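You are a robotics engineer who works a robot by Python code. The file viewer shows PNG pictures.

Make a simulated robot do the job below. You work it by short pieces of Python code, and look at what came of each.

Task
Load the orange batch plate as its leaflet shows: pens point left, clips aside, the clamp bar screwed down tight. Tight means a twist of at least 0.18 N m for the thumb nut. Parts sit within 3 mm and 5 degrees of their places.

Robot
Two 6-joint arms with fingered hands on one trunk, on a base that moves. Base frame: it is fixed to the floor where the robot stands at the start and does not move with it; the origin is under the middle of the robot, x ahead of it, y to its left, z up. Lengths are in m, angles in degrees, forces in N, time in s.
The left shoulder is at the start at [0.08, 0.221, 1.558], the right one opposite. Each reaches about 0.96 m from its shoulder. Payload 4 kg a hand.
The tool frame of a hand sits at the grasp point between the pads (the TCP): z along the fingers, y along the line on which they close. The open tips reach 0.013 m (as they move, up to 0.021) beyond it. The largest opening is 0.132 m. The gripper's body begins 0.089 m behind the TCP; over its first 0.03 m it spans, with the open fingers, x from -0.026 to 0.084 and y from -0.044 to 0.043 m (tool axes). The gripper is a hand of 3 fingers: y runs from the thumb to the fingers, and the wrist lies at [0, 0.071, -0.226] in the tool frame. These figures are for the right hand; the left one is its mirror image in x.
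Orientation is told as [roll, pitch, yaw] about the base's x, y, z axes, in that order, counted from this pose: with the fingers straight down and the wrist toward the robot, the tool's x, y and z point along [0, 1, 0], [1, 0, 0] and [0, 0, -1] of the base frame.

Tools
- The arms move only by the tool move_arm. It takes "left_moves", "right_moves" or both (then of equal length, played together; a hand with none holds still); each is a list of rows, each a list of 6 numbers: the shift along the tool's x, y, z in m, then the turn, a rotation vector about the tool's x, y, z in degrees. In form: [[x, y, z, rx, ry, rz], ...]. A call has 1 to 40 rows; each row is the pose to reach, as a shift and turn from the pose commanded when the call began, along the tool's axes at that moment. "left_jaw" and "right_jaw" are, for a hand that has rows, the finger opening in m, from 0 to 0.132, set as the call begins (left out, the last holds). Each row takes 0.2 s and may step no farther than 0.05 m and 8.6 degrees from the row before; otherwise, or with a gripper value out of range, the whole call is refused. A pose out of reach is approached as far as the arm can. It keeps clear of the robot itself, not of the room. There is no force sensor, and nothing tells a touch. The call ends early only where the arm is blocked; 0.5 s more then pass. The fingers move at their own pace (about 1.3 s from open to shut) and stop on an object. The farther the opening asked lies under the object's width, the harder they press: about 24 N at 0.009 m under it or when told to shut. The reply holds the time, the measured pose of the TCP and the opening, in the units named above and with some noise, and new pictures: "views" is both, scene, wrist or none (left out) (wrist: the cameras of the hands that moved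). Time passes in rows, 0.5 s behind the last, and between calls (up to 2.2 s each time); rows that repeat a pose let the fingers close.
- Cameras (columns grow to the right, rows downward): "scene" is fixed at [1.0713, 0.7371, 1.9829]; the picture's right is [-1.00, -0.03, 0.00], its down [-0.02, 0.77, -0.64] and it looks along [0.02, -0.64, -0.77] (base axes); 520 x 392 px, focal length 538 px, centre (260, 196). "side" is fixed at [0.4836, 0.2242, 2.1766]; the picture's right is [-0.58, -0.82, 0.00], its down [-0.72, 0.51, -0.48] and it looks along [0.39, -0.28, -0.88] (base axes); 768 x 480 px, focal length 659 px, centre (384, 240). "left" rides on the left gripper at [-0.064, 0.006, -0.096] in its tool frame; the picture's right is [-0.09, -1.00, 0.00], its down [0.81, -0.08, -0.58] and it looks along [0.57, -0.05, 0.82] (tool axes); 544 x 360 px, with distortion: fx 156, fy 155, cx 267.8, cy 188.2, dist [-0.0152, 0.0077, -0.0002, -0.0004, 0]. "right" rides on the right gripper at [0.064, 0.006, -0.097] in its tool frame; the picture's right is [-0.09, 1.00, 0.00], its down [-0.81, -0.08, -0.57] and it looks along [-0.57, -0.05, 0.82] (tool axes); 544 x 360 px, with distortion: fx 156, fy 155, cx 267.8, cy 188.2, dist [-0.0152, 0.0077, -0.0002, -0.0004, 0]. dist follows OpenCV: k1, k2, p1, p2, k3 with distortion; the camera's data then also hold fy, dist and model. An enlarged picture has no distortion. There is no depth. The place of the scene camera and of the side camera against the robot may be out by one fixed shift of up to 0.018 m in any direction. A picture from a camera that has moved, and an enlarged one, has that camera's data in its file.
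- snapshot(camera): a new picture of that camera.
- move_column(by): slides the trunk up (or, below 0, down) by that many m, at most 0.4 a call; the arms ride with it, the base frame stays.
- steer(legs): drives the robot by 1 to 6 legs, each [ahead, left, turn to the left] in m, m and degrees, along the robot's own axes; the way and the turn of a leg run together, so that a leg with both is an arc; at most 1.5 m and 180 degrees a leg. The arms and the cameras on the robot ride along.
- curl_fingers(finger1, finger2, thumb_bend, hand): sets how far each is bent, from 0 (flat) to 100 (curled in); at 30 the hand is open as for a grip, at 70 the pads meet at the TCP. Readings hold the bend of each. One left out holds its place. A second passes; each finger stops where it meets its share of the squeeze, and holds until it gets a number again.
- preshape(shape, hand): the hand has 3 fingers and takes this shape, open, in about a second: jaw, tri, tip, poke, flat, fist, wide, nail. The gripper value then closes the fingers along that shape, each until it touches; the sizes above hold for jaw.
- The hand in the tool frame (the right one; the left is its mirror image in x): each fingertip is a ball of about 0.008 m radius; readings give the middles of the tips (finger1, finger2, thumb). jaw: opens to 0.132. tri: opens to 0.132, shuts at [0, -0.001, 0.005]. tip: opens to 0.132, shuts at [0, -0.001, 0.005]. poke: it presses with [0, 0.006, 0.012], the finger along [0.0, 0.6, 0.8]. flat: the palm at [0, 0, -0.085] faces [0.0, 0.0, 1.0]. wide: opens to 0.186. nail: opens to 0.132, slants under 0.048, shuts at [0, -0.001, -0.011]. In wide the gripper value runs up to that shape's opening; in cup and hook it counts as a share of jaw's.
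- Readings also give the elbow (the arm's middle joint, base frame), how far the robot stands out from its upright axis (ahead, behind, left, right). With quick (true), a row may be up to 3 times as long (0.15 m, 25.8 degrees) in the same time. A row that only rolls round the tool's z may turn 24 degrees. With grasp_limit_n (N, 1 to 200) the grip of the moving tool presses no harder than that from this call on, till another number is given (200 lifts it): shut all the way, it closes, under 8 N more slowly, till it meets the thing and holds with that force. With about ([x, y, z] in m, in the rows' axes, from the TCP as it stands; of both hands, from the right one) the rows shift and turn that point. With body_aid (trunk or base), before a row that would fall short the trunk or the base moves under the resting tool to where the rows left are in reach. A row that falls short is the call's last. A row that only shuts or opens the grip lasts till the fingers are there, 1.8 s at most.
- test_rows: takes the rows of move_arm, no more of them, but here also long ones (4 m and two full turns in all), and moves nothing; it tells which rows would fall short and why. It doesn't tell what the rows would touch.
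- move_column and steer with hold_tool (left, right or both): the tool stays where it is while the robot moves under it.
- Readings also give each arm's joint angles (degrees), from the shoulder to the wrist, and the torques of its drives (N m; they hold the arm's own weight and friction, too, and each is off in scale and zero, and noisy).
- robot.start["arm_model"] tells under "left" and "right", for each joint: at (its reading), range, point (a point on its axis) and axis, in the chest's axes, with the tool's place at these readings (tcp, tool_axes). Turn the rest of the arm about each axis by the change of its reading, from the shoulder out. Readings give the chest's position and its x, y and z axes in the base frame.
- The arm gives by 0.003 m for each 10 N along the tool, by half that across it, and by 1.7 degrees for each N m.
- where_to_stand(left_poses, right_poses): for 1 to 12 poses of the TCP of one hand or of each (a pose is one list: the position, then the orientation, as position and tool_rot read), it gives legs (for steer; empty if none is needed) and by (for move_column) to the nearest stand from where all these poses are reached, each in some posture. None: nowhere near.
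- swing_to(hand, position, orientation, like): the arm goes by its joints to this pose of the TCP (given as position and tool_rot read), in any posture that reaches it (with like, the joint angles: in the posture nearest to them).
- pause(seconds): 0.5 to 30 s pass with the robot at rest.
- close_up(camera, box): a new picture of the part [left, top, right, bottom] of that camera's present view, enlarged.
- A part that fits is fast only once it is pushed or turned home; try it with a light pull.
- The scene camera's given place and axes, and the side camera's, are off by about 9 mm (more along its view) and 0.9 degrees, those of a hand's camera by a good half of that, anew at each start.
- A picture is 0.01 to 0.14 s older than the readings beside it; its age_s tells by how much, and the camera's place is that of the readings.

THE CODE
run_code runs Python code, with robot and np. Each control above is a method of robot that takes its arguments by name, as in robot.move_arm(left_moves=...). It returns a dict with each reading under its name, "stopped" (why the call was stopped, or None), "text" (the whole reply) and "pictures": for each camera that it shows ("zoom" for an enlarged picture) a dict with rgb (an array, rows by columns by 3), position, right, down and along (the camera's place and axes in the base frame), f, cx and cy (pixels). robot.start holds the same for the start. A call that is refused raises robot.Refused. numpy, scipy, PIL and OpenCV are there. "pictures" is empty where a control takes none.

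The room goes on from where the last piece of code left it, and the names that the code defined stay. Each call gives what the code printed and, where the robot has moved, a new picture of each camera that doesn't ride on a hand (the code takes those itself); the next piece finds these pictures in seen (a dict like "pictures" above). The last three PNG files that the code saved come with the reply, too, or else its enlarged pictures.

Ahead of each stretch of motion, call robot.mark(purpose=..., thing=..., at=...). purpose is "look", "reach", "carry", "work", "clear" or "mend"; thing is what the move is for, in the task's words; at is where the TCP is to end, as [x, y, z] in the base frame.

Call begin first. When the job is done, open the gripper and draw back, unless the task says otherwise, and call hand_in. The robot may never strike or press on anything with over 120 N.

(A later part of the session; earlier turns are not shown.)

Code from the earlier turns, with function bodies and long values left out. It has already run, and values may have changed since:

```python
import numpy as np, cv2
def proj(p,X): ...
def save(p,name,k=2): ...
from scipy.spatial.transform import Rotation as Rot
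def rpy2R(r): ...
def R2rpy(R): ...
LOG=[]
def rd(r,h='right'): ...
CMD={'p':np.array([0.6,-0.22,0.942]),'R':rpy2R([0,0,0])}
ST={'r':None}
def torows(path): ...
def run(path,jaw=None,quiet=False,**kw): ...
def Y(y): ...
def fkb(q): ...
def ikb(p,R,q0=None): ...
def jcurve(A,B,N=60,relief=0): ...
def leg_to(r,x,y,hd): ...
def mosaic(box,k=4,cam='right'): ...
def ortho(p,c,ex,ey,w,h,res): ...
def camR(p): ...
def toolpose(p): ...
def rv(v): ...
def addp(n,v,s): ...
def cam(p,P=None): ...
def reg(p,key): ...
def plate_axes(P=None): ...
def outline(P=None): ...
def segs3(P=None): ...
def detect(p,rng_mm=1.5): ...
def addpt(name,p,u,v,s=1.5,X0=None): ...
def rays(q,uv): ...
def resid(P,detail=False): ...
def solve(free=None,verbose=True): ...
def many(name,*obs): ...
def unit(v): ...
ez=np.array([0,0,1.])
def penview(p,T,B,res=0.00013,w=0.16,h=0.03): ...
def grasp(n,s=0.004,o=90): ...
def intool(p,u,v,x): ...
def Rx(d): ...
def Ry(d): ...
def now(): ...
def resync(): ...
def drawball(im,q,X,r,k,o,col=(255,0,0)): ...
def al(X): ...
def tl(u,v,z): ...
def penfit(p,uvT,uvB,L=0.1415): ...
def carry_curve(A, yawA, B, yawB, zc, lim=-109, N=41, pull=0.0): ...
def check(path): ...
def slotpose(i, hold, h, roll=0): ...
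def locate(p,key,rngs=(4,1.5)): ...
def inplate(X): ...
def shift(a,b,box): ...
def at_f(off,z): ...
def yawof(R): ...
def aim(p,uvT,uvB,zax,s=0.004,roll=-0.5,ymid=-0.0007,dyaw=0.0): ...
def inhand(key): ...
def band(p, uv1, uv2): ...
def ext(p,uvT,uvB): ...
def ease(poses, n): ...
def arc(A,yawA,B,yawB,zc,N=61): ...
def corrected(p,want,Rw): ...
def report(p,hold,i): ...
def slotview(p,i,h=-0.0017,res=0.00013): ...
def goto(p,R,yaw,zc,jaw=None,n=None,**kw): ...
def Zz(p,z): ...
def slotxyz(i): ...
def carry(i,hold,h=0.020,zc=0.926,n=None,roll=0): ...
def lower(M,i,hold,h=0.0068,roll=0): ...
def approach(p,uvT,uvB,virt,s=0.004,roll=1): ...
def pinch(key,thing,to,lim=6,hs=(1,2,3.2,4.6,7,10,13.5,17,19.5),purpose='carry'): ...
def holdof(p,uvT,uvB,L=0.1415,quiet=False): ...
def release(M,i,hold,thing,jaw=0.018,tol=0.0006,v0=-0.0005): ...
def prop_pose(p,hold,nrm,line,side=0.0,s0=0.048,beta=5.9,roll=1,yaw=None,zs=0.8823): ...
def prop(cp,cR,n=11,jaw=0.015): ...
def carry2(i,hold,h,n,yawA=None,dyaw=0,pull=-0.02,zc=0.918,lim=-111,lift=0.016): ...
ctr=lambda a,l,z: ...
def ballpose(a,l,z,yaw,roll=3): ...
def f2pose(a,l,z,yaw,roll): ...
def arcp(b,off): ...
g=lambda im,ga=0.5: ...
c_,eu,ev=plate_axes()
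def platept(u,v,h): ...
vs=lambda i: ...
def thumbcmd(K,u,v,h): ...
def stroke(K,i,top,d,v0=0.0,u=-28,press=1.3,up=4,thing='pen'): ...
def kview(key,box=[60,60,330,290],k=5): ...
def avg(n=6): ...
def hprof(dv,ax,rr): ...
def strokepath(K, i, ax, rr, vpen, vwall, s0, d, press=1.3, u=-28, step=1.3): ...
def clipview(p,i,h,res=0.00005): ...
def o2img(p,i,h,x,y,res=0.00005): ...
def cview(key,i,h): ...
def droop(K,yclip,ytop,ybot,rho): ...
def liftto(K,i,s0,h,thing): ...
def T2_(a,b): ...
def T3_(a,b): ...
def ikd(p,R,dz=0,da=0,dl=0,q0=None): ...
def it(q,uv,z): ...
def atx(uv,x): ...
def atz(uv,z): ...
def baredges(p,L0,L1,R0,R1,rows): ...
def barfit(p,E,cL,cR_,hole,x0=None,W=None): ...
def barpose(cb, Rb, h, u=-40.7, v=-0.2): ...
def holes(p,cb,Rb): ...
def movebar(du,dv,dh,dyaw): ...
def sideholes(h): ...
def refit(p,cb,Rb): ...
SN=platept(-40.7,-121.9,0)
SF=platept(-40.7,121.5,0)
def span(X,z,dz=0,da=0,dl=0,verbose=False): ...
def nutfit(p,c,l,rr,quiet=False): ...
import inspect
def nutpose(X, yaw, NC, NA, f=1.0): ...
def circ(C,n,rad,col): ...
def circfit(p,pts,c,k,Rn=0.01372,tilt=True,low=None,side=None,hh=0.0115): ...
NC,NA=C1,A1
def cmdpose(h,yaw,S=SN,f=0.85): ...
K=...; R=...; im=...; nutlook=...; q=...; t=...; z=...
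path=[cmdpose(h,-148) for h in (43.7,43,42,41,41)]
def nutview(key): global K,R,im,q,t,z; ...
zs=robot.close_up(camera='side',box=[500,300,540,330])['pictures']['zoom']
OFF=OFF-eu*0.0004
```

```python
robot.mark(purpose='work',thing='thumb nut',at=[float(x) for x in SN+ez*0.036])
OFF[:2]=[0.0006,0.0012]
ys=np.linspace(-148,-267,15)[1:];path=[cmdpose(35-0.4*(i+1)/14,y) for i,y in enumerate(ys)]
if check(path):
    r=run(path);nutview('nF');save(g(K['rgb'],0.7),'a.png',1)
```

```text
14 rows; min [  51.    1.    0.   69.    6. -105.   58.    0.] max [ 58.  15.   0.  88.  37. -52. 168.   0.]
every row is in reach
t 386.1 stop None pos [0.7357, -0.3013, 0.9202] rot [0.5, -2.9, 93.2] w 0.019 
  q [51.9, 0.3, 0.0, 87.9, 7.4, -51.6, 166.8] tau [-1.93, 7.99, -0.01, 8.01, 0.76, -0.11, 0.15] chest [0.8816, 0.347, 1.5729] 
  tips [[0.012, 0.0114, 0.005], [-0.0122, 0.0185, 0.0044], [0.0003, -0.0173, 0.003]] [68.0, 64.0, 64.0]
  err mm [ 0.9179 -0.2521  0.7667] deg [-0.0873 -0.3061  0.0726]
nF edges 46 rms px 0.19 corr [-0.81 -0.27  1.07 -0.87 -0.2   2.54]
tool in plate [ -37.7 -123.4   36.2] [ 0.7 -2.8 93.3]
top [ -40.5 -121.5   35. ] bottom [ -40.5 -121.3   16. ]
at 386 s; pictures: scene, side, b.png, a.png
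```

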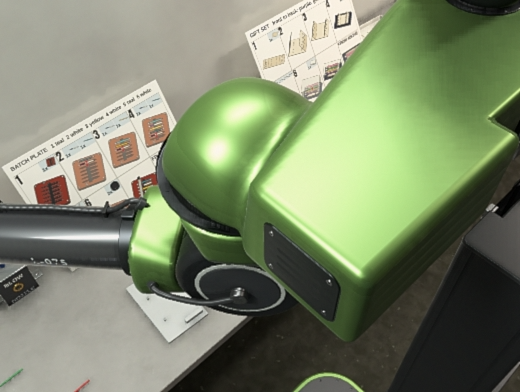

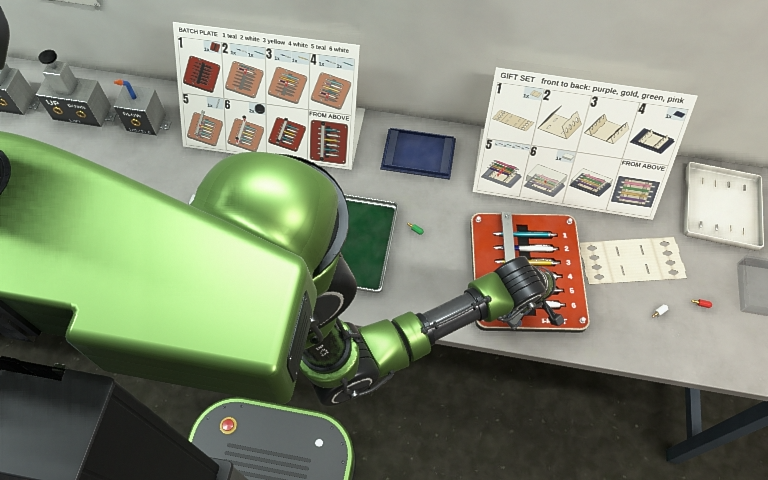

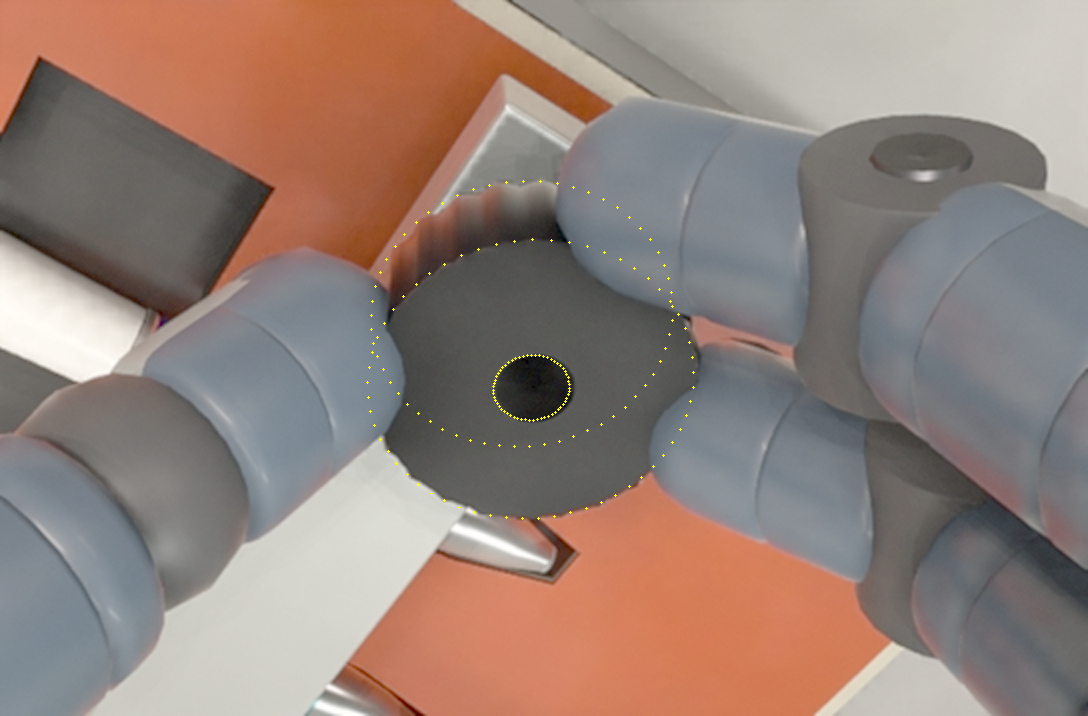

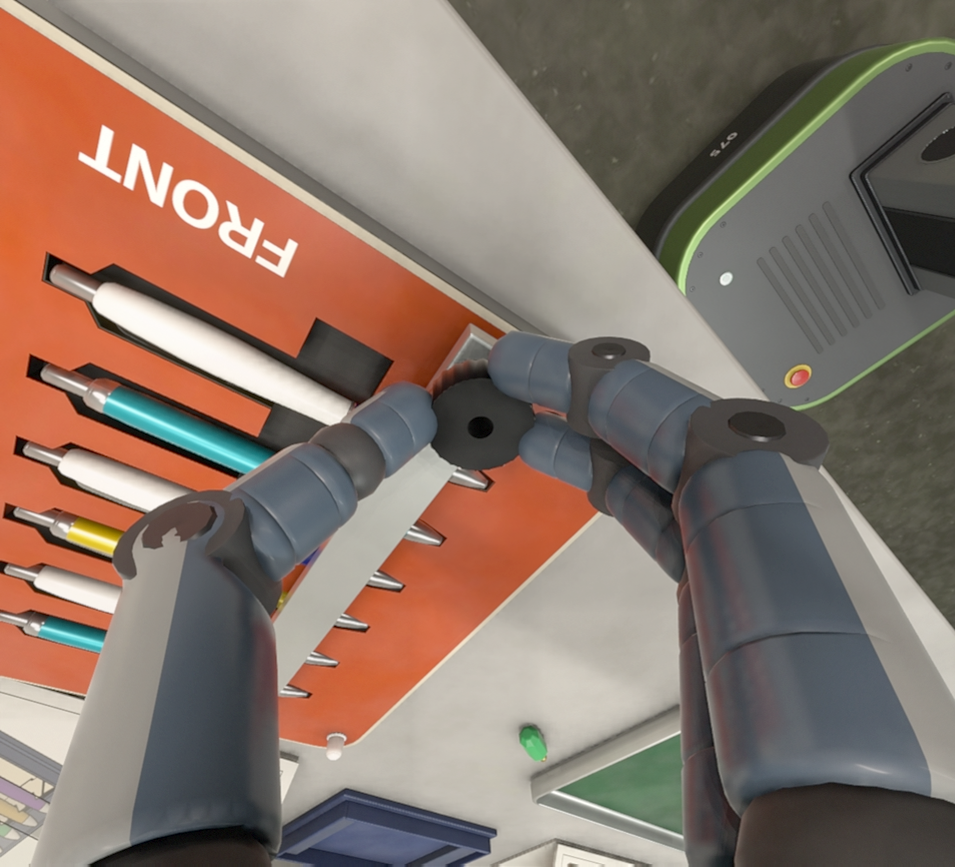

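```python
def farview():
    zs=robot.close_up(camera='side',box=[487,202,527,232])['pictures']['zoom'];return zs
F0=farview()
def taus(n=8):
    T=[]
    for i in range(n):
        s=robot.snapshot(camera='scene')
        if 'right_joint torques' not in s: return None
        T.append(s['right_joint torques'])
    return np.mean(T,0).round(2),np.std(T,0).round(2)
print(taus())
def up(h,yaw,S=SN): return (S+ez*h*1e-3+OFF*[1,1,0],Y(yaw))
for y in (-134,-138,-142,-266,-270):print(y,ikb(*up(34,y))[0].round(0))
p0,R0=CMD['p'].copy(),CMD['R'].copy();tl=Rot.from_matrix(Y(-267).T@R0).as_rotvec()
path=[(p0,R0)]*2;N=9
for s in (np.cumsum([.6,1,1.1,1.1,1.1,1.1,1.1,1,.6])/8.7):
    y=-267+(267-139)*s;f=min(1,s*1.6);path.append((p0*(1-f)+up(34,y)[0]*f,Y(y)@rv(tl*(1-f))))
t_=robot.test_rows(right_moves=torows(path));print(t_['text'].split('\n')[0])
```

```text
None
-134 [  55.   20.    0.   61.   23. -114.   37.]
-138 [  55.   19.    0.   62.   25. -113.   41.]
-142 [  56.   19.    0.   63.   27. -112.   44.]
-266 [ 52.  -1.   0.  89.   9. -48. 165.]
-270 [ 51.  -1.   0.  89.   5. -48. 172.]
right hand would fall short: row 7, 8, 9, 10, 11 (row 7: joint 5 at its end (1 is at the shoulder); short by 0.002 m and 14.0 degrees; another posture of the arm reaches the last pose; with body_aid the robot looks for a place from which the rows are in reach)
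at 386 s; pictures: scene, side, 1667_zoom.png
```

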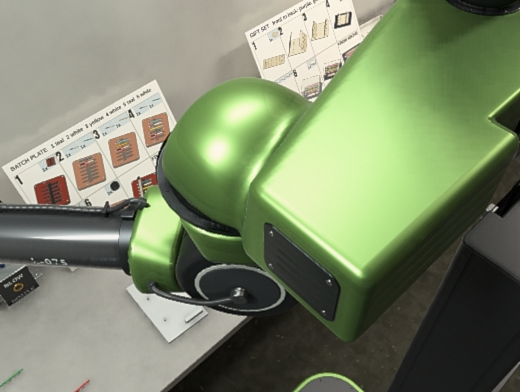

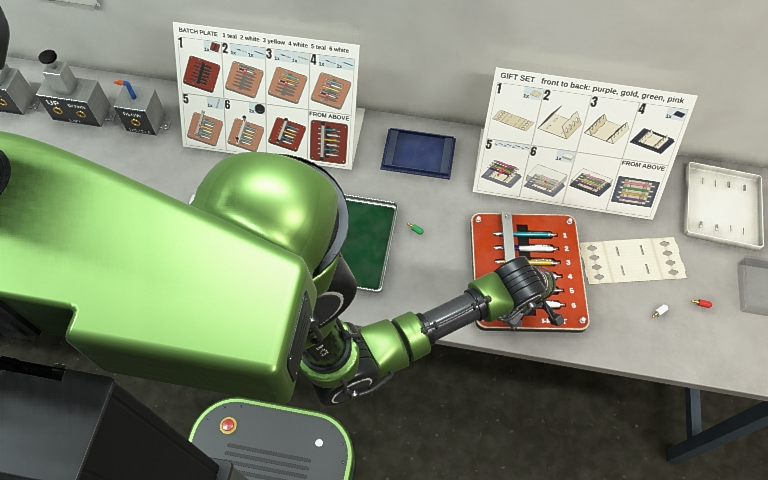

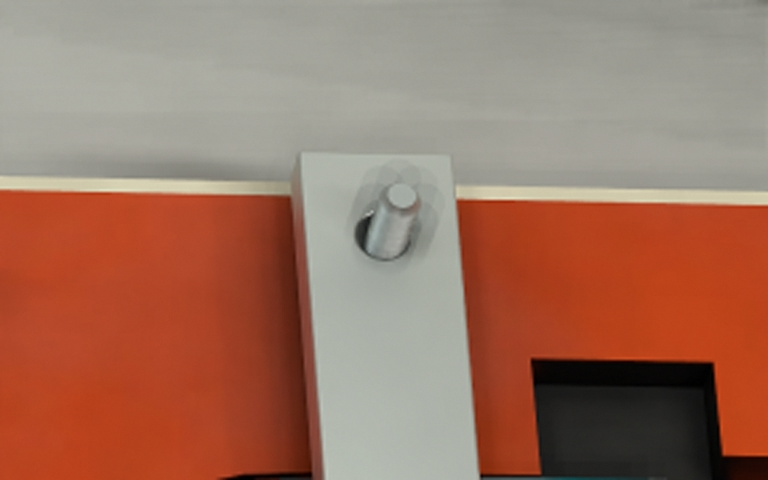

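```python
print([j['range'] for j in robot.start['arm_model']['right']['joints']] if 'joints' in robot.start['arm_model']['right'] else robot.start['arm_model']['right'])
q_=np.array(ST['r']['right_joint angles'],float)
for p,R_ in path:
    q_,e=ikb(p,R_,q_);print(R2rpy(R_).round(1),q_.round(0),round(e*1e3,2))
print(np.array(torows(path)).round(4))
print(t_['text'])
```

```text
{'at': [0.04, 38.76, 0.0, 37.3, -0.01, -115.93, -0.05], 'range': [[-107.0, 107.0], [-66.0, 124.0], [0.0, 0.0], [2.0, 147.0], [-164.0, 164.0], [-115.0, 115.0], [-172.0, 172.0]], 'point': [[0.074, -0.2231, 0.1037], [0.0744, -0.223, 0.0001], [0.1451, -0.2229, -0.0874], [0.3397, -0.2228, -0.2676], [0.437, -0.2228, -0.3304], [0.663, -0.2228, -0.3856], [0.6183, -0.2227, -0.4395]], 'axis': [[0.0036, 0.0014, -1.0], [-0.0007, -1.0, -0.0014], [0.0, 0.0, 0.0], [-0.0007, -1.0, -0.0014], [0.9714, -0.0004, -0.2374], [-0.0006, -1.0, -0.0011], [-0.6382, 0.0013, -0.7699]], 'slides': [False, False, False, False, False, False, False], 'tcp': [0.5936, -0.2225, -0.6117], 'tool_axes': [[0.0, 1.0, 0.0017], [1.0, 0.0, 0.0059], [0.0059, 0.0017, -1.0]]}
[0. 0. 0.] [ 51.   0.   0.  88.   6. -51. 168.] 0.0
[0. 0. 0.] [ 51.   0.   0.  88.   6. -51. 168.] 0.0
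[-0.  -0.  19.1] [ 54.   1.   0.  87.  21. -57. 142.] 0.0
[-0.   0.  50.9] [ 57.   5.   0.  82.  35. -73. 107.] 0.0
[-0.   0.  85.9] [ 58.  11.   0.  75.  36. -93.  77.] 0.0
[  0.    0.  120.9] [  56.   16.    0.   68.   27. -109.   48.] 0.0
[  0.    0.  155.9] [  52.   20.    0.   62.   10. -116.   15.] 8.13
[   0.     0.  -178.7] [  49.   20.    0.   62.   -5. -116.  -10.] 12.75
[   0.     0.  -162.5] [  47.   19.    0.   63.  -15. -116.  -26.] 0.0
[   0.     0.  -147.8] [  46.   18.    0.   65.  -22. -113.  -40.] 0.0
[   0.    0. -139.] [  45.   17.    0.   66.  -26. -110.  -47.] 0.01
[[   0.        0.        0.        0.        0.        0.    ]
 [   0.        0.        0.        0.        0.        0.    ]
 [  -0.0004    0.0001    0.0002    0.2666    1.0004  -19.0616]
 [  -0.001     0.0003    0.0005    0.7109    2.6677  -50.8308]
 [  -0.0016    0.0005    0.0008    1.1996    4.5018  -85.777 ]
 [  -0.0023    0.0006    0.0011    1.6883    6.3359 -120.7232]
 [  -0.003     0.0008    0.0014    2.177     8.17   -155.6694]
 [  -0.0033    0.0009    0.0016    2.5314    9.4999 -181.0091]
 [  -0.0033    0.0009    0.0016    2.7574   10.348  -197.1692]
 [  -0.0033    0.0009    0.0016    2.9628   11.119  -211.8601]
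 [  -0.0033    0.0009    0.0016    3.0861   11.5816 -220.6747]]
right hand would fall short: row 7, 8, 9, 10, 11 (row 7: joint 5 at its end (1 is at the shoulder); short by 0.002 m and 14.0 degrees; another posture of the arm reaches the last pose; with body_aid the robot looks for a place from which the rows are in reach)
right fingertips at the last pose, as now bent (base frame): [[0.755, -0.301, 0.914], [0.741, -0.322, 0.915], [0.725, -0.288, 0.914]]
at 386 s; pictures: none, as the robot has not moved
```

```python
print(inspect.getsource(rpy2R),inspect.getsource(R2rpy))
R0=np.array([[0,1,0],[1,0,0],[0,0,-1.]])
print(R2rpy(CMD['R']),rd(ST['r'])[1]-CMD['R'])
import types,dis
def globs(fn):
    out=set()
    def rec(co):
        for ins in dis.get_instructions(co):
            if ins.opname=='LOAD_GLOBAL': out.add(ins.argval)
        for c in co.co_consts:
            if isinstance(c,types.CodeType): rec(c)
    rec(fn.__code__);return out
G_=globals();seenf=set();data=set()
def walk(n):
    if n in seenf or n not in G_: return
    seenf.add(n);o=G_[n]
    if isinstance(o,types.FunctionType):
        for m in globs(o): walk(m)
    elif not isinstance(o,(types.ModuleType,type)): data.add(n)
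for n in 'run check ikb carry_curve locate cam mosaic reg circfit nutpose Y ease dense span sideholes slotview clipview kview ortho leg_to inplate platept'.split(): walk(n)
print(sorted(data))
```

```text
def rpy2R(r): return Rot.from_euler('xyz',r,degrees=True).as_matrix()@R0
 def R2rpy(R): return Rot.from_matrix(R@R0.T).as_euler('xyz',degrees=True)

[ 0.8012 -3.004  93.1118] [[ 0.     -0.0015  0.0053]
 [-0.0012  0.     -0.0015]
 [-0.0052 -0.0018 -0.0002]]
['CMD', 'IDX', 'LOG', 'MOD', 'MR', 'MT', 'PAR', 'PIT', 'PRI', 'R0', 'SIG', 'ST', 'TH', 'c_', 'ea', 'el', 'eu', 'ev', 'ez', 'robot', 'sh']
at 386 s; pictures: none, as the robot has not moved
```

```python
def swingback(h,y1,S=SN,jaw=0.05,n=9):
    pa,Ra=CMD['p'].copy(),CMD['R'].copy();y0=yawof(Ra)
    while y0>y1:y0-=360
    while y0<y1-360:y0+=360
    tl=Rot.from_matrix(Y(y0).T@Ra).as_rotvec();w=np.ones(n);w[0]=w[-1]=0.55;path=[(pa,Ra)]*2
    for s in np.cumsum(w)/w.sum():
        y=y0+(y1-y0)*s;f=min(1,s*1.6);path.append((pa*(1-f)+up(h,y,S)[0]*f,Y(y)@rv(tl*(1-f))))
    return path
path=swingback(34,-139)
print([round(yawof(R_)) for p_,R_ in path])
if check(path):
    r=run(path,jaw=0.05,quick=True)
    K,z,t,R=nutlook('nG');save(g(z['rgb'],0.5),'b.png',2);save(g(K['rgb'],0.7),'a.png',1)
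```

```text
[93, 93, 102, 118, 133, 149, 165, -179, -163, -148, -139]
11 rows; min [  51.    0.    0.   62.    6. -113.   42.    0.] max [ 59.  19.   0.  88.  40. -51. 168.   0.]
every row is in reach
t 390.0 stop None pos [0.7374, -0.3, 0.9179] rot [0.2, -0.2, -139.0] w 0.0507 
  q [56.3, 18.8, 0.0, 63.2, 25.4, -113.2, 41.0] tau [-0.92, 14.64, -0.21, 7.76, 0.38, -0.63, -0.17] chest [0.8814, 0.3479, 1.5728] 
  tips [[0.0126, 0.0329, 0.0051], [-0.012, 0.0331, 0.0049], [-0.0002, -0.0336, 0.0041]] [55.0, 55.0, 55.0]
  err mm [-0.5768 -0.1178  0.0267] deg [-0.2822  0.0197  0.0003]
nG edges 28 rms px 0.23 corr [-2.43 -2.92  0.11  0.96 -0.69  0.87]
tool in plate [ -40.3 -122.3   35. ] [   0.2   -0.1 -138.9]
at 390 s; pictures: scene, side, b.png, a.png
```

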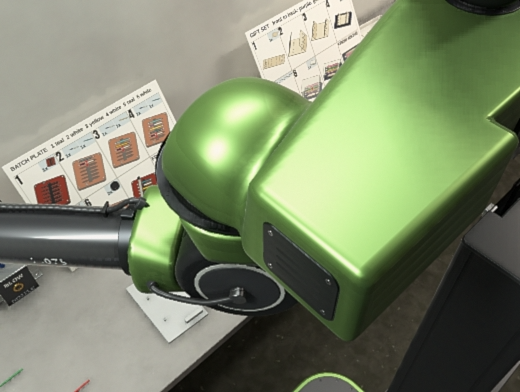

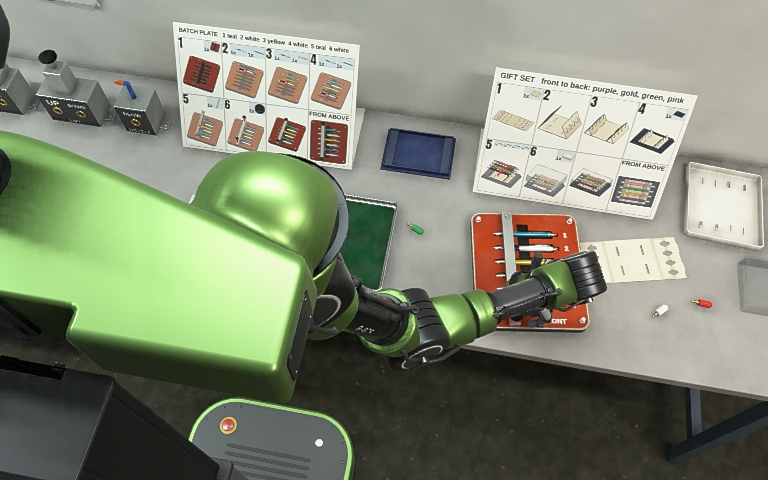

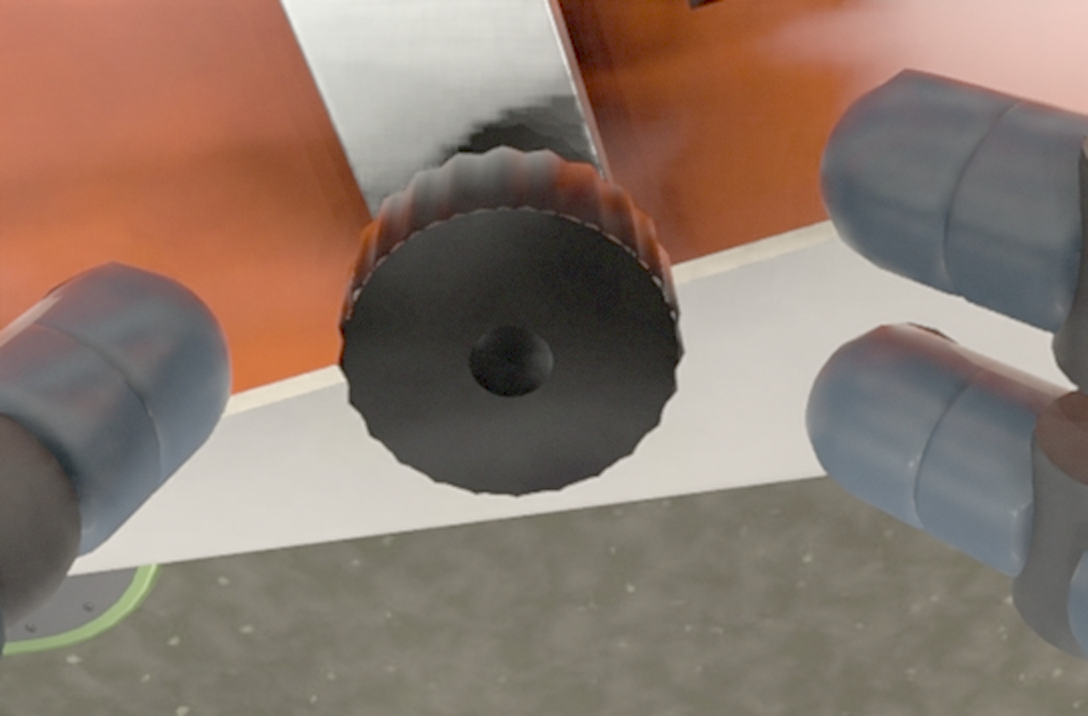

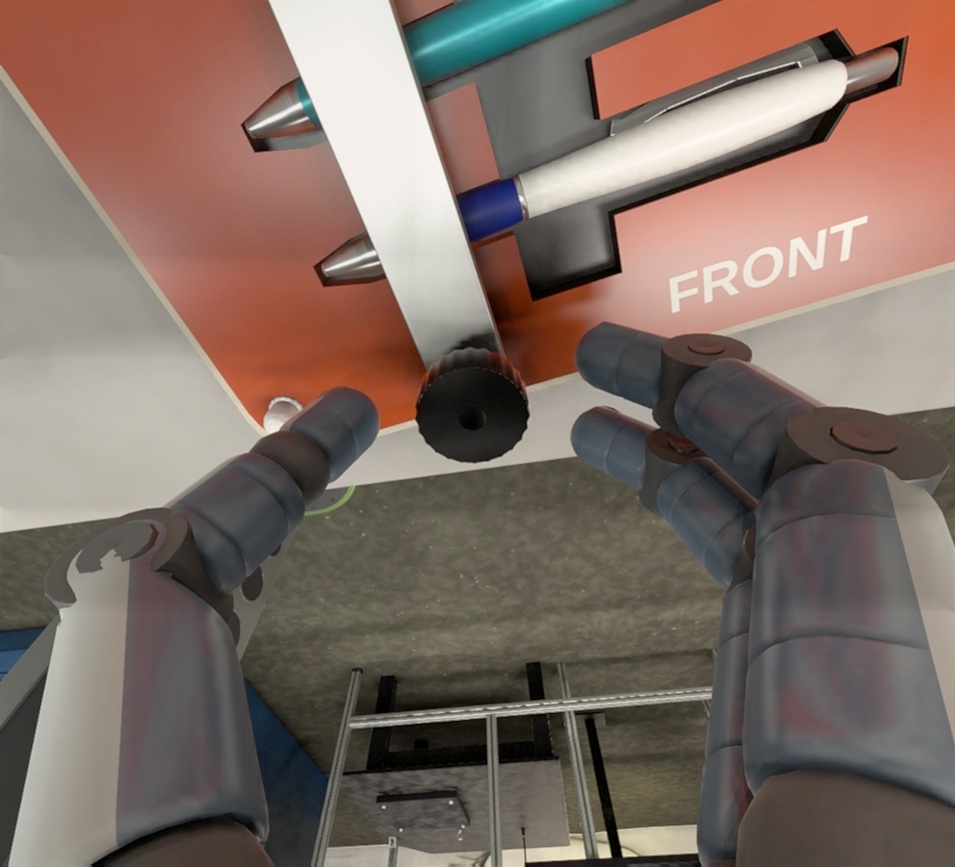

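```python
C_,A_=circfit(z,[(341,362),(350,403),(370,433),(398,461),(435,482),(517,496),(598,476),(660,424),(683,352),(640,258),(578,221),(503,208),(430,226),(370,275)],(511,361),2)
print('nut top',inplate(t+R@C_).round(1))
def stroke(h0,h1,y0,y1,S=SN,n=10,hold=3):
    w=np.ones(n);w[0]=w[-1]=0.55
    return [up(h0,y0,S)]*hold+[up(h0+(h1-h0)*s,y0+(y1-y0)*s,S) for s in np.cumsum(w)/w.sum()]
r=run([up(34,-139)]*3,jaw=0.0,grasp_limit_n=14)
z=robot.close_up(camera='right',box=[222,140,322,220])['pictures']['zoom'];save(g(z['rgb'],0.5),'a.png',2)
if abs(r['right_grip_width']-0.02)<0.005:
    r=run(stroke(34,33.5,-139,-266,hold=0),quick=True)
    K,z,t,R=nutlook('nH');save(g(z['rgb'],0.5),'b.png',2)
    F1=farview();save(np.hstack([F0['rgb'][100:350,230:540],F1['rgb'][100:350,230:540]]),'c.png',2)
```

```text
nut in tool [ 1.3 -0.4 -1.8] tilt deg [ 1.  -0.2] rms 0.61
nut top [ -40.4 -121.    36.8]
t 393.1 stop None pos [0.7364, -0.3004, 0.9175] rot [0.1, -0.3, -139.0] w 0.0203 
  q [56.3, 18.9, 0.0, 63.0, 25.3, -113.0, 41.0] tau [-0.19, 16.36, -0.27, 7.61, 0.58, -0.57, -0.15] chest [0.8813, 0.3477, 1.5728] 
  tips [[0.0111, 0.0136, 0.005], [-0.0119, 0.0143, 0.0058], [-0.0001, -0.0204, 0.003]] [67.0, 67.0, 62.0]
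  err mm [-1.5768 -0.5178 -0.3733] deg [-0.2723  0.1608  0.0003]
t 395.8 stop None pos [0.7367, -0.3006, 0.9178] rot [0.1, 0.2, 93.9] w 0.0202 
  q [52.4, -1.5, 0.0, 89.0, 10.1, -48.2, 164.5] tau [-1.14, 13.88, -0.32, 10.79, 0.56, 1.5, -0.07] chest [0.8823, 0.347, 1.573] 
  tips [[0.0111, 0.0136, 0.005], [-0.0119, 0.0143, 0.0058], [-0.0001, -0.0204, 0.003]] [67.0, 66.0, 62.0]
  err mm [-1.2768 -0.7178  0.4267] deg [-0.2064  0.086  -0.1002]
nH edges 48 rms px 0.19 corr [ 0.44  0.65  1.32 -0.68 -0.38 -0.54]
tool in plate [ -41.1 -122.    34.3] [ 0.   0.2 93.9]
at 396 s; pictures: scene, side, a.png, b.png, c.png
```

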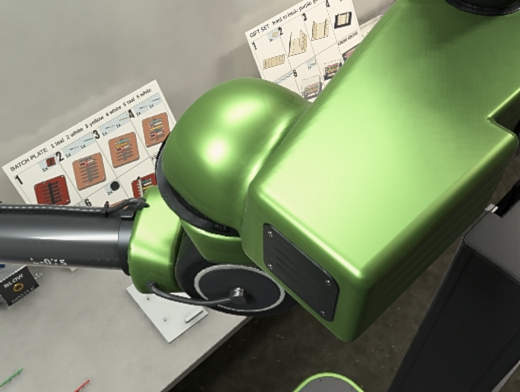

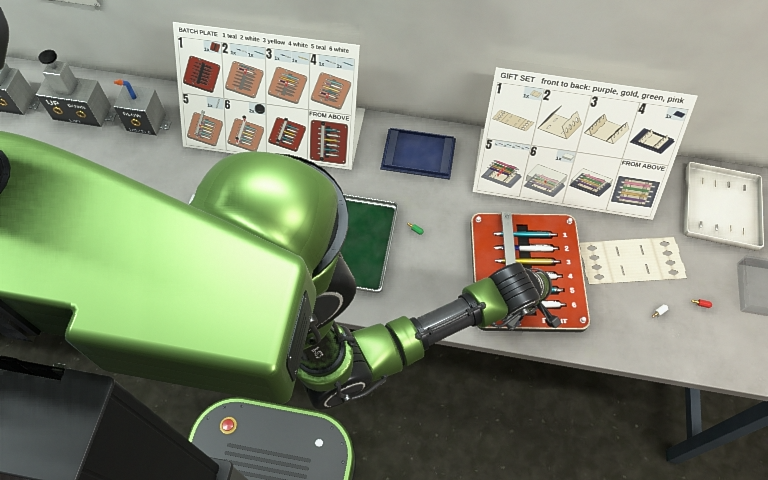

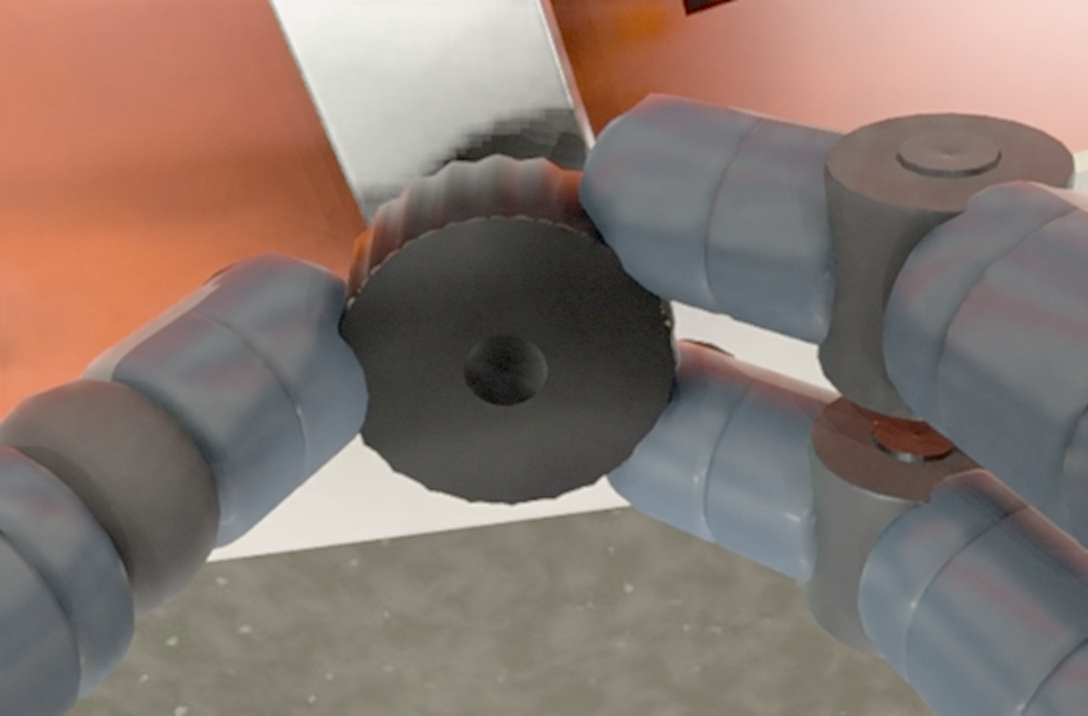

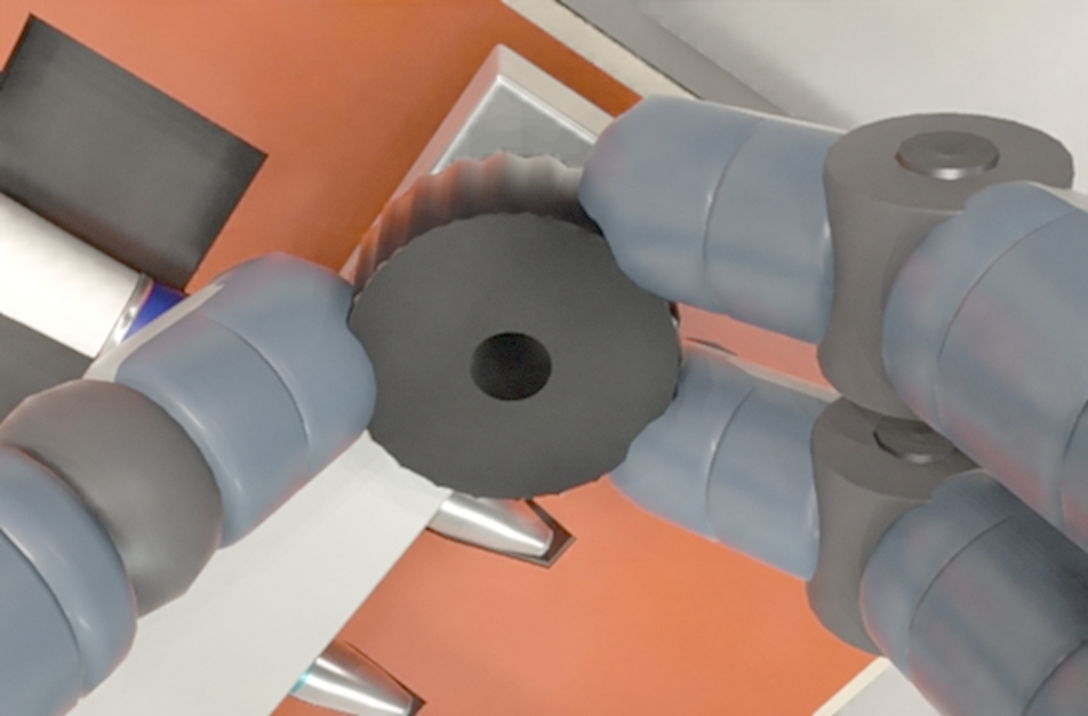

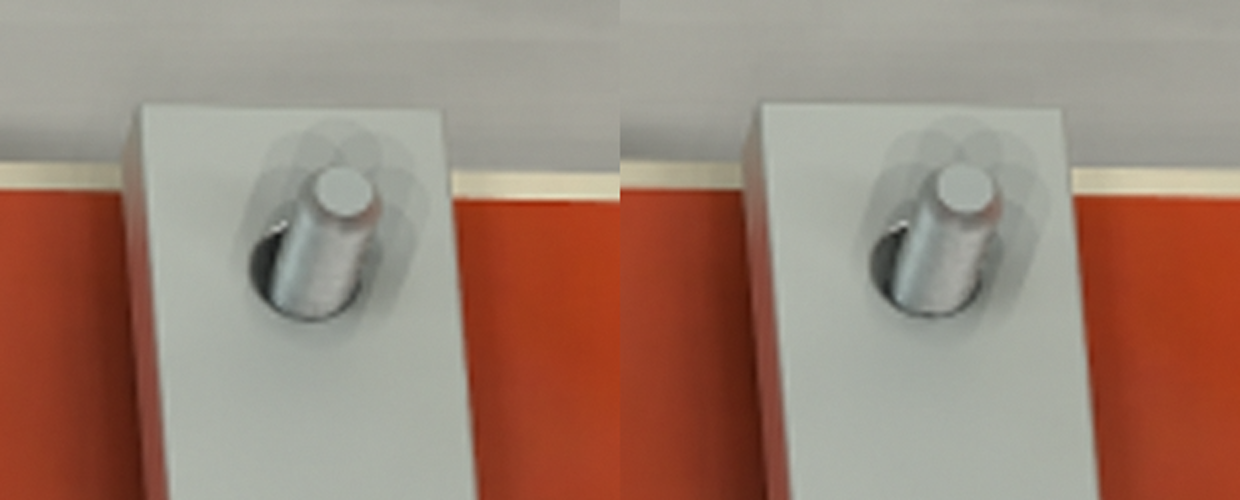

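```python
C_,A_=circfit(z,[(350,320),(372,272),(410,240),(455,221),(500,212),(550,216),(597,234),(668,301),(682,355),(675,395),(635,437),(600,478),(560,494),(520,499),(475,496),(435,484),(398,462),(370,432)],(511,366),2)
print('nut top',inplate(t+R@C_).round(1))
Sd=mosaic([465,200,600,340],k=5,cam='side');save(g(Sd['rgb'],0.7),'a.png',1.3)
def shift(a,b):
    A=cv2.cvtColor(a,cv2.COLOR_RGB2GRAY).astype(np.float32);B_=cv2.cvtColor(b,cv2.COLOR_RGB2GRAY).astype(np.float32)
    M=np.eye(2,3,dtype=np.float32);cv2.findTransformECC(A,B_,M,cv2.MOTION_TRANSLATION,(3,200,1e-6),None,3);return M[:,2]
mmpx=np.linalg.norm(SF-F0['position'])/F0['f']*1e3
for nm,(y0,y1,x0,x1) in dict(stud=(175,215,380,425),barend=(140,175,285,470),slot=(340,420,510,740)).items():print(nm,(shift(F0['rgb'][y0:y1,x0:x1],F1['rgb'][y0:y1,x0:x1])*mmpx).round(2))
```

```text
nut in tool [ 0.1 -0.5 -0.2] tilt deg [-0.4 -0.6] rms 1.91
nut top [ -40.6 -121.7   34.6]
stud [ 0.07 -0.18]
barend [ 0.03 -0.16]
slot [ 0.14 -0.3 ]
at 396 s; pictures: a.png
```

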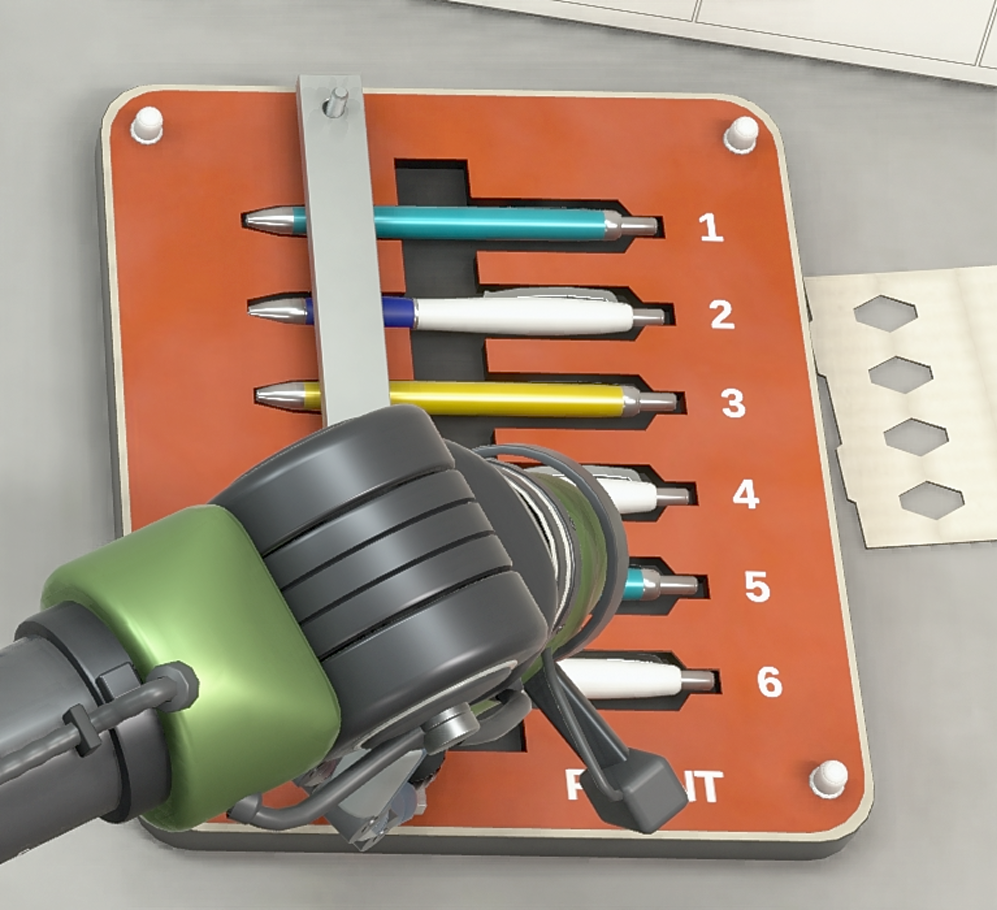

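```python
def cycle(h0,h1,y0,y1,key,S=SN,lim=14,n=16,jaw=0.042):
    global K,z,t,R,za
    r=run(swingback(h0,y0,S),jaw=jaw,quick=True,quiet=True)
    if r['stopped']:return r
    r=run([up(h0,y0,S)]*2,jaw=0.0,grasp_limit_n=lim)
    za=robot.close_up(camera='right',box=[222,140,322,220])['pictures']['zoom']
    if r['stopped'] or abs(r['right_grip_width']-0.02)>0.005:return r
    r=run(stroke(h0,h1,y0,y1,S,n=n,hold=0))
    K,z,t,R=nutlook(key);save(g(np.hstack([za['rgb'][40:290,140:380],z['rgb'][40:290,140:380]]),0.5),'b.png',2.5)
    return r
r=cycle(33.5,33.0,-139,-266,'nI')
F2=farview()
def farshift(Fa,Fb):
    print({nm:(shift(Fa['rgb'][y0:y1,x0:x1],Fb['rgb'][y0:y1,x0:x1])*mmpx).round(2) for nm,(y0,y1,x0,x1) in dict(stud=(175,215,380,425),barend=(140,175,285,470),slot=(340,420,510,740)).items()})
farshift(F1,F2)
```

```text
t 401.1 stop None pos [0.7373, -0.2985, 0.9184] rot [0.2, -0.2, -139.0] w 0.0205 
  q [56.3, 18.6, 0.0, 63.3, 25.4, -113.1, 41.0] tau [-0.34, 16.15, -0.2, 8.64, 0.54, -0.33, -0.23] chest [0.8819, 0.3472, 1.5723] 
  tips [[0.0122, 0.0168, 0.0053], [-0.0119, 0.0162, 0.0043], [0.0013, -0.0183, 0.0032]] [64.0, 65.0, 63.0]
  err mm [-0.6768  1.3822  1.0267] deg [-0.2822  0.0197  0.0003]
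t 405.0 stop None pos [0.7379, -0.3025, 0.9173] rot [-0.2, 0.0, 93.8] w 0.0192 
  q [52.3, -1.3, 0.0, 88.7, 10.0, -48.2, 164.7] tau [0.08, 9.28, -0.28, 8.12, 0.38, 0.02, -0.03] chest [0.8818, 0.3471, 1.5723] 
  tips [[0.0122, 0.0168, 0.0053], [-0.012, 0.0146, 0.0044], [-0.0002, -0.0181, 0.0032]] [65.0, 66.0, 64.0]
  err mm [-0.0768 -2.6178  0.4267] deg [ 0.0136 -0.1995 -0.2   ]
nI edges 49 rms px 0.19 corr [-0.55 -0.28  0.69 -2.16  0.58  0.25]
tool in plate [ -40.3 -120.4   33.8] [-0.   0.1 93.8]
{'stud': array([-0.,  0.]), 'barend': array([-0.  ,  0.01]), 'slot': array([-0.,  0.])}
at 405 s; pictures: scene, side, b.png
```

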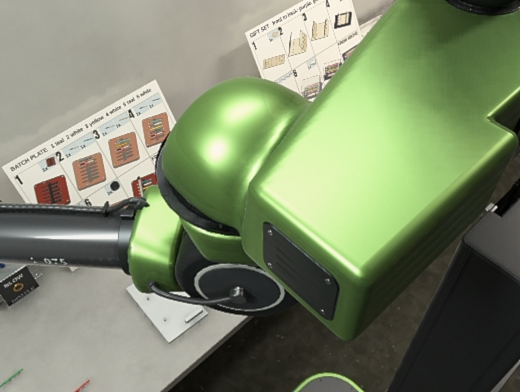

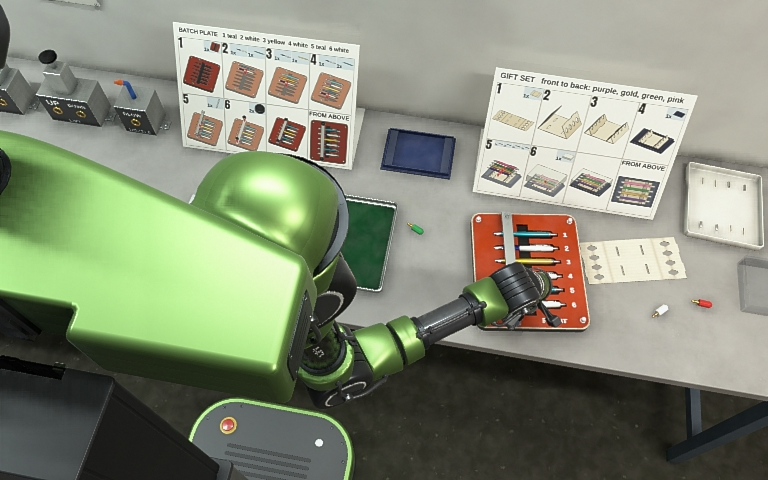

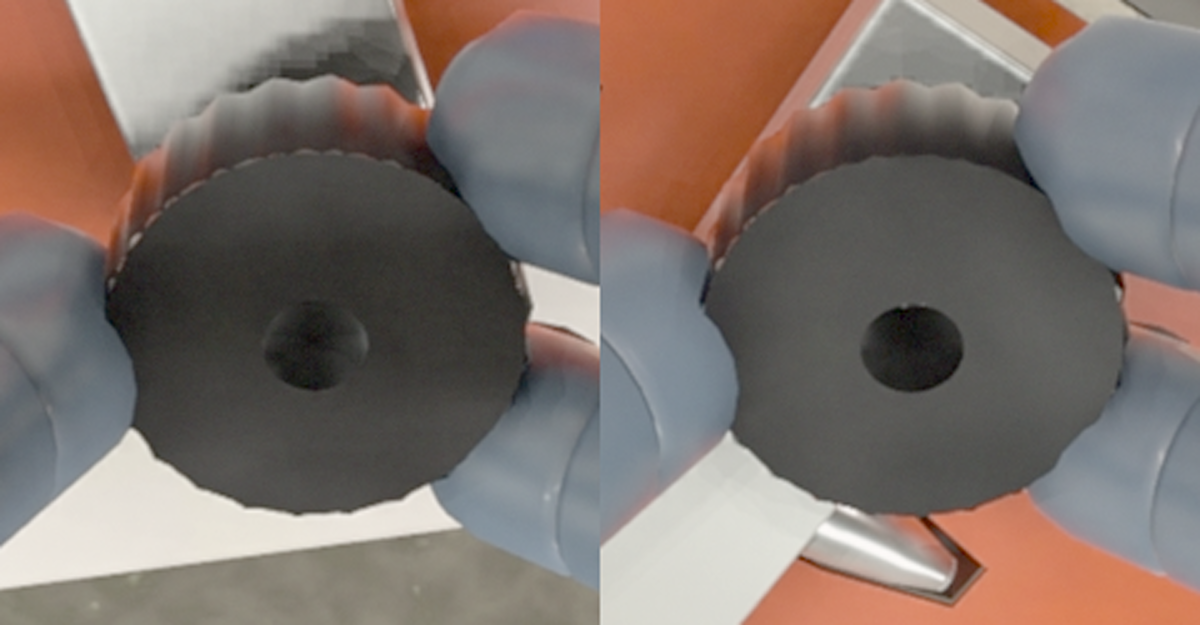

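```python
r=cycle(33.0,32.7,-139,-266,'nJ')
F3=farview();farshift(F2,F3)
zz=robot.close_up(camera='right',box=[240,155,300,205])['pictures']['zoom'];save(g(zz['rgb'],0.45),'a.png',1.5)
```

```text
t 410.6 stop None pos [0.738, -0.3014, 0.9178] rot [0.0, -0.1, -139.0] w 0.0191 
  q [56.1, 19.0, 0.0, 62.6, 25.4, -112.9, 41.0] tau [-0.41, 15.38, -0.25, 8.0, 0.49, -0.57, -0.12] chest [0.8817, 0.347, 1.5723] 
  tips [[0.0123, 0.015, 0.0055], [-0.0114, 0.016, 0.0053], [0.0004, -0.0186, 0.0035]] [66.0, 65.0, 63.0]
  err mm [ 0.0232 -1.5178  0.9267] deg [-0.0656  0.0755  0.    ]
t 414.5 stop None pos [0.7362, -0.3008, 0.9154] rot [-0.2, 0.1, 93.8] w 0.019 
  q [52.4, -1.5, 0.0, 88.8, 10.1, -48.2, 164.6] tau [-1.41, 8.16, -0.14, 8.65, 0.85, 0.17, 0.19] chest [0.8817, 0.3463, 1.5735] 
  tips [[0.0123, 0.015, 0.0055], [-0.0122, 0.0148, 0.0057], [0.0004, -0.0186, 0.0035]] [66.0, 66.0, 63.0]
  err mm [-1.7768 -0.9178 -1.1733] deg [-0.0862 -0.2063 -0.1998]
nJ edges 49 rms px 0.2 corr [-0.5  -1.19  0.98 -2.51  0.14  4.24]
tool in plate [ -40.3 -121.8   33.1] [-0.1  0.1 94.1]
{'stud': array([-0.02,  0.08]), 'barend': array([0.04, 0.08]), 'slot': array([-0.1 ,  0.26])}
at 414 s; pictures: scene, side, b.png, a.png
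```

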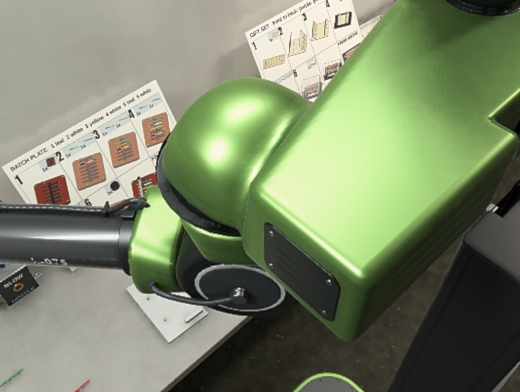

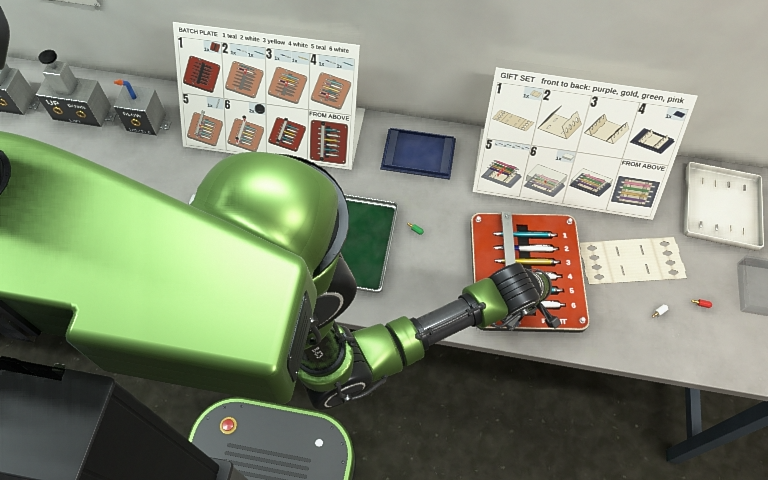

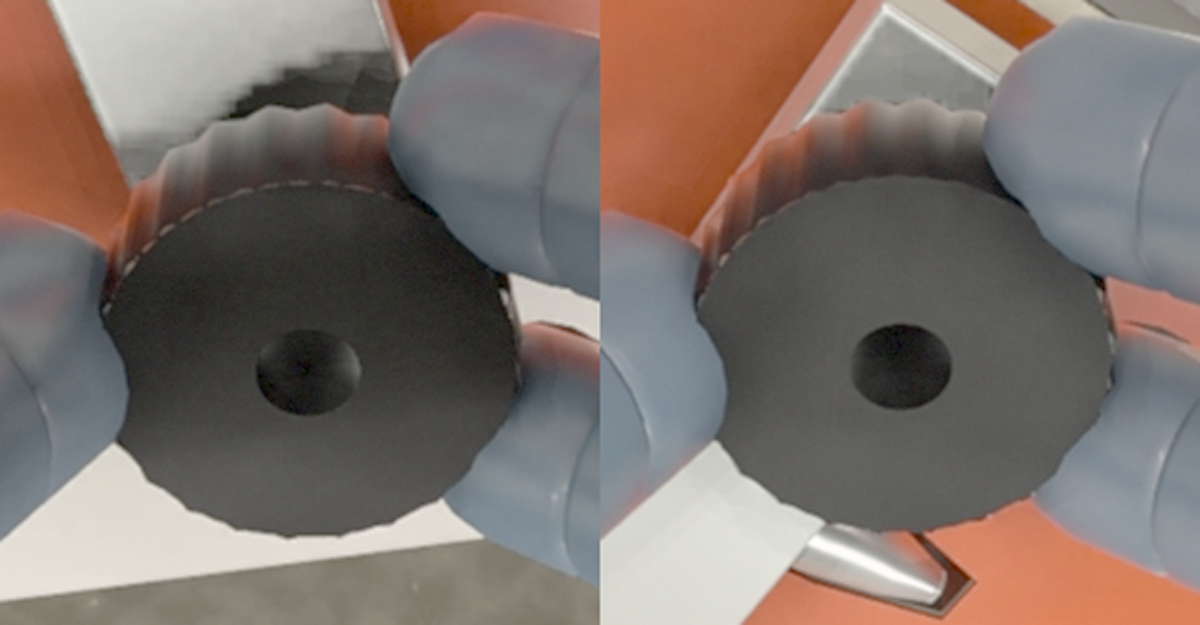

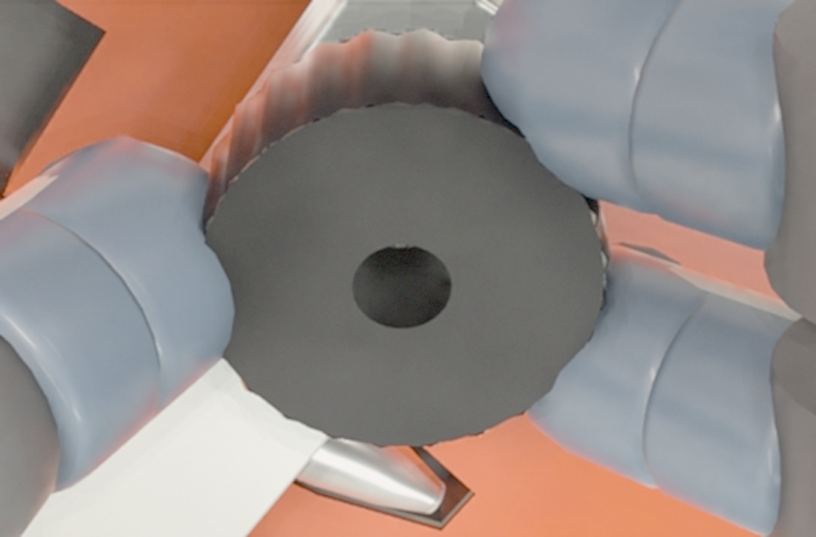

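```python
def holec(z,guess=(262,186)):
    G=cv2.GaussianBlur(cv2.cvtColor(g(z['rgb'],0.5),cv2.COLOR_RGB2GRAY).astype(np.float32),(0,0),1.0)
    c=np.array(guess,float)
    from scipy.ndimage import map_coordinates
    best=None
    a=np.linspace(0,2*np.pi,48,endpoint=False)
    for dx in np.arange(-14,14.1,0.5):
        for dy in np.arange(-14,14.1,0.5):
            o=lambda k:map_coordinates(G,[c[1]+dy+k*17*np.sin(a),c[0]+dx+k*20*np.cos(a)],order=1)
            s=np.clip(o(1.1)-o(0.9),-15,15).mean()
            if best is None or s>best[0]:best=(s,c[0]+dx,c[1]+dy)
    return best[1:]
def nuth(z,S=SN):
    c=holec(z);q=cam(z);hs=np.arange(28,48,0.02);P=np.array([S+ez*h*1e-3 for h in hs]);d=np.linalg.norm(proj(q,P)-c,axis=1);i=d.argmin()
    print('hole px',c,'nut top h',round(hs[i],2),'miss px',round(d[i],1));return hs[i]
nuth(z)
print([ (r_['time_s'],r_['right_joint torques'][6]) for _,_,r_ in LOG[-14:]])
```

```text
hole px (np.float64(258.5), np.float64(188.0)) nut top h 34.82 miss px 2.5
[(378.9, -0.16), (380.3, -0.14), (381.3, -0.2), (382.7, -0.09), (386.1, 0.15), (390.0, -0.17), (393.1, -0.15), (395.8, -0.07), (399.5, -0.12), (401.1, -0.23), (405.0, -0.03), (408.7, -0.17), (410.6, -0.12), (414.5, 0.19)]
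at 414 s; pictures: none, as the robot has not moved
```

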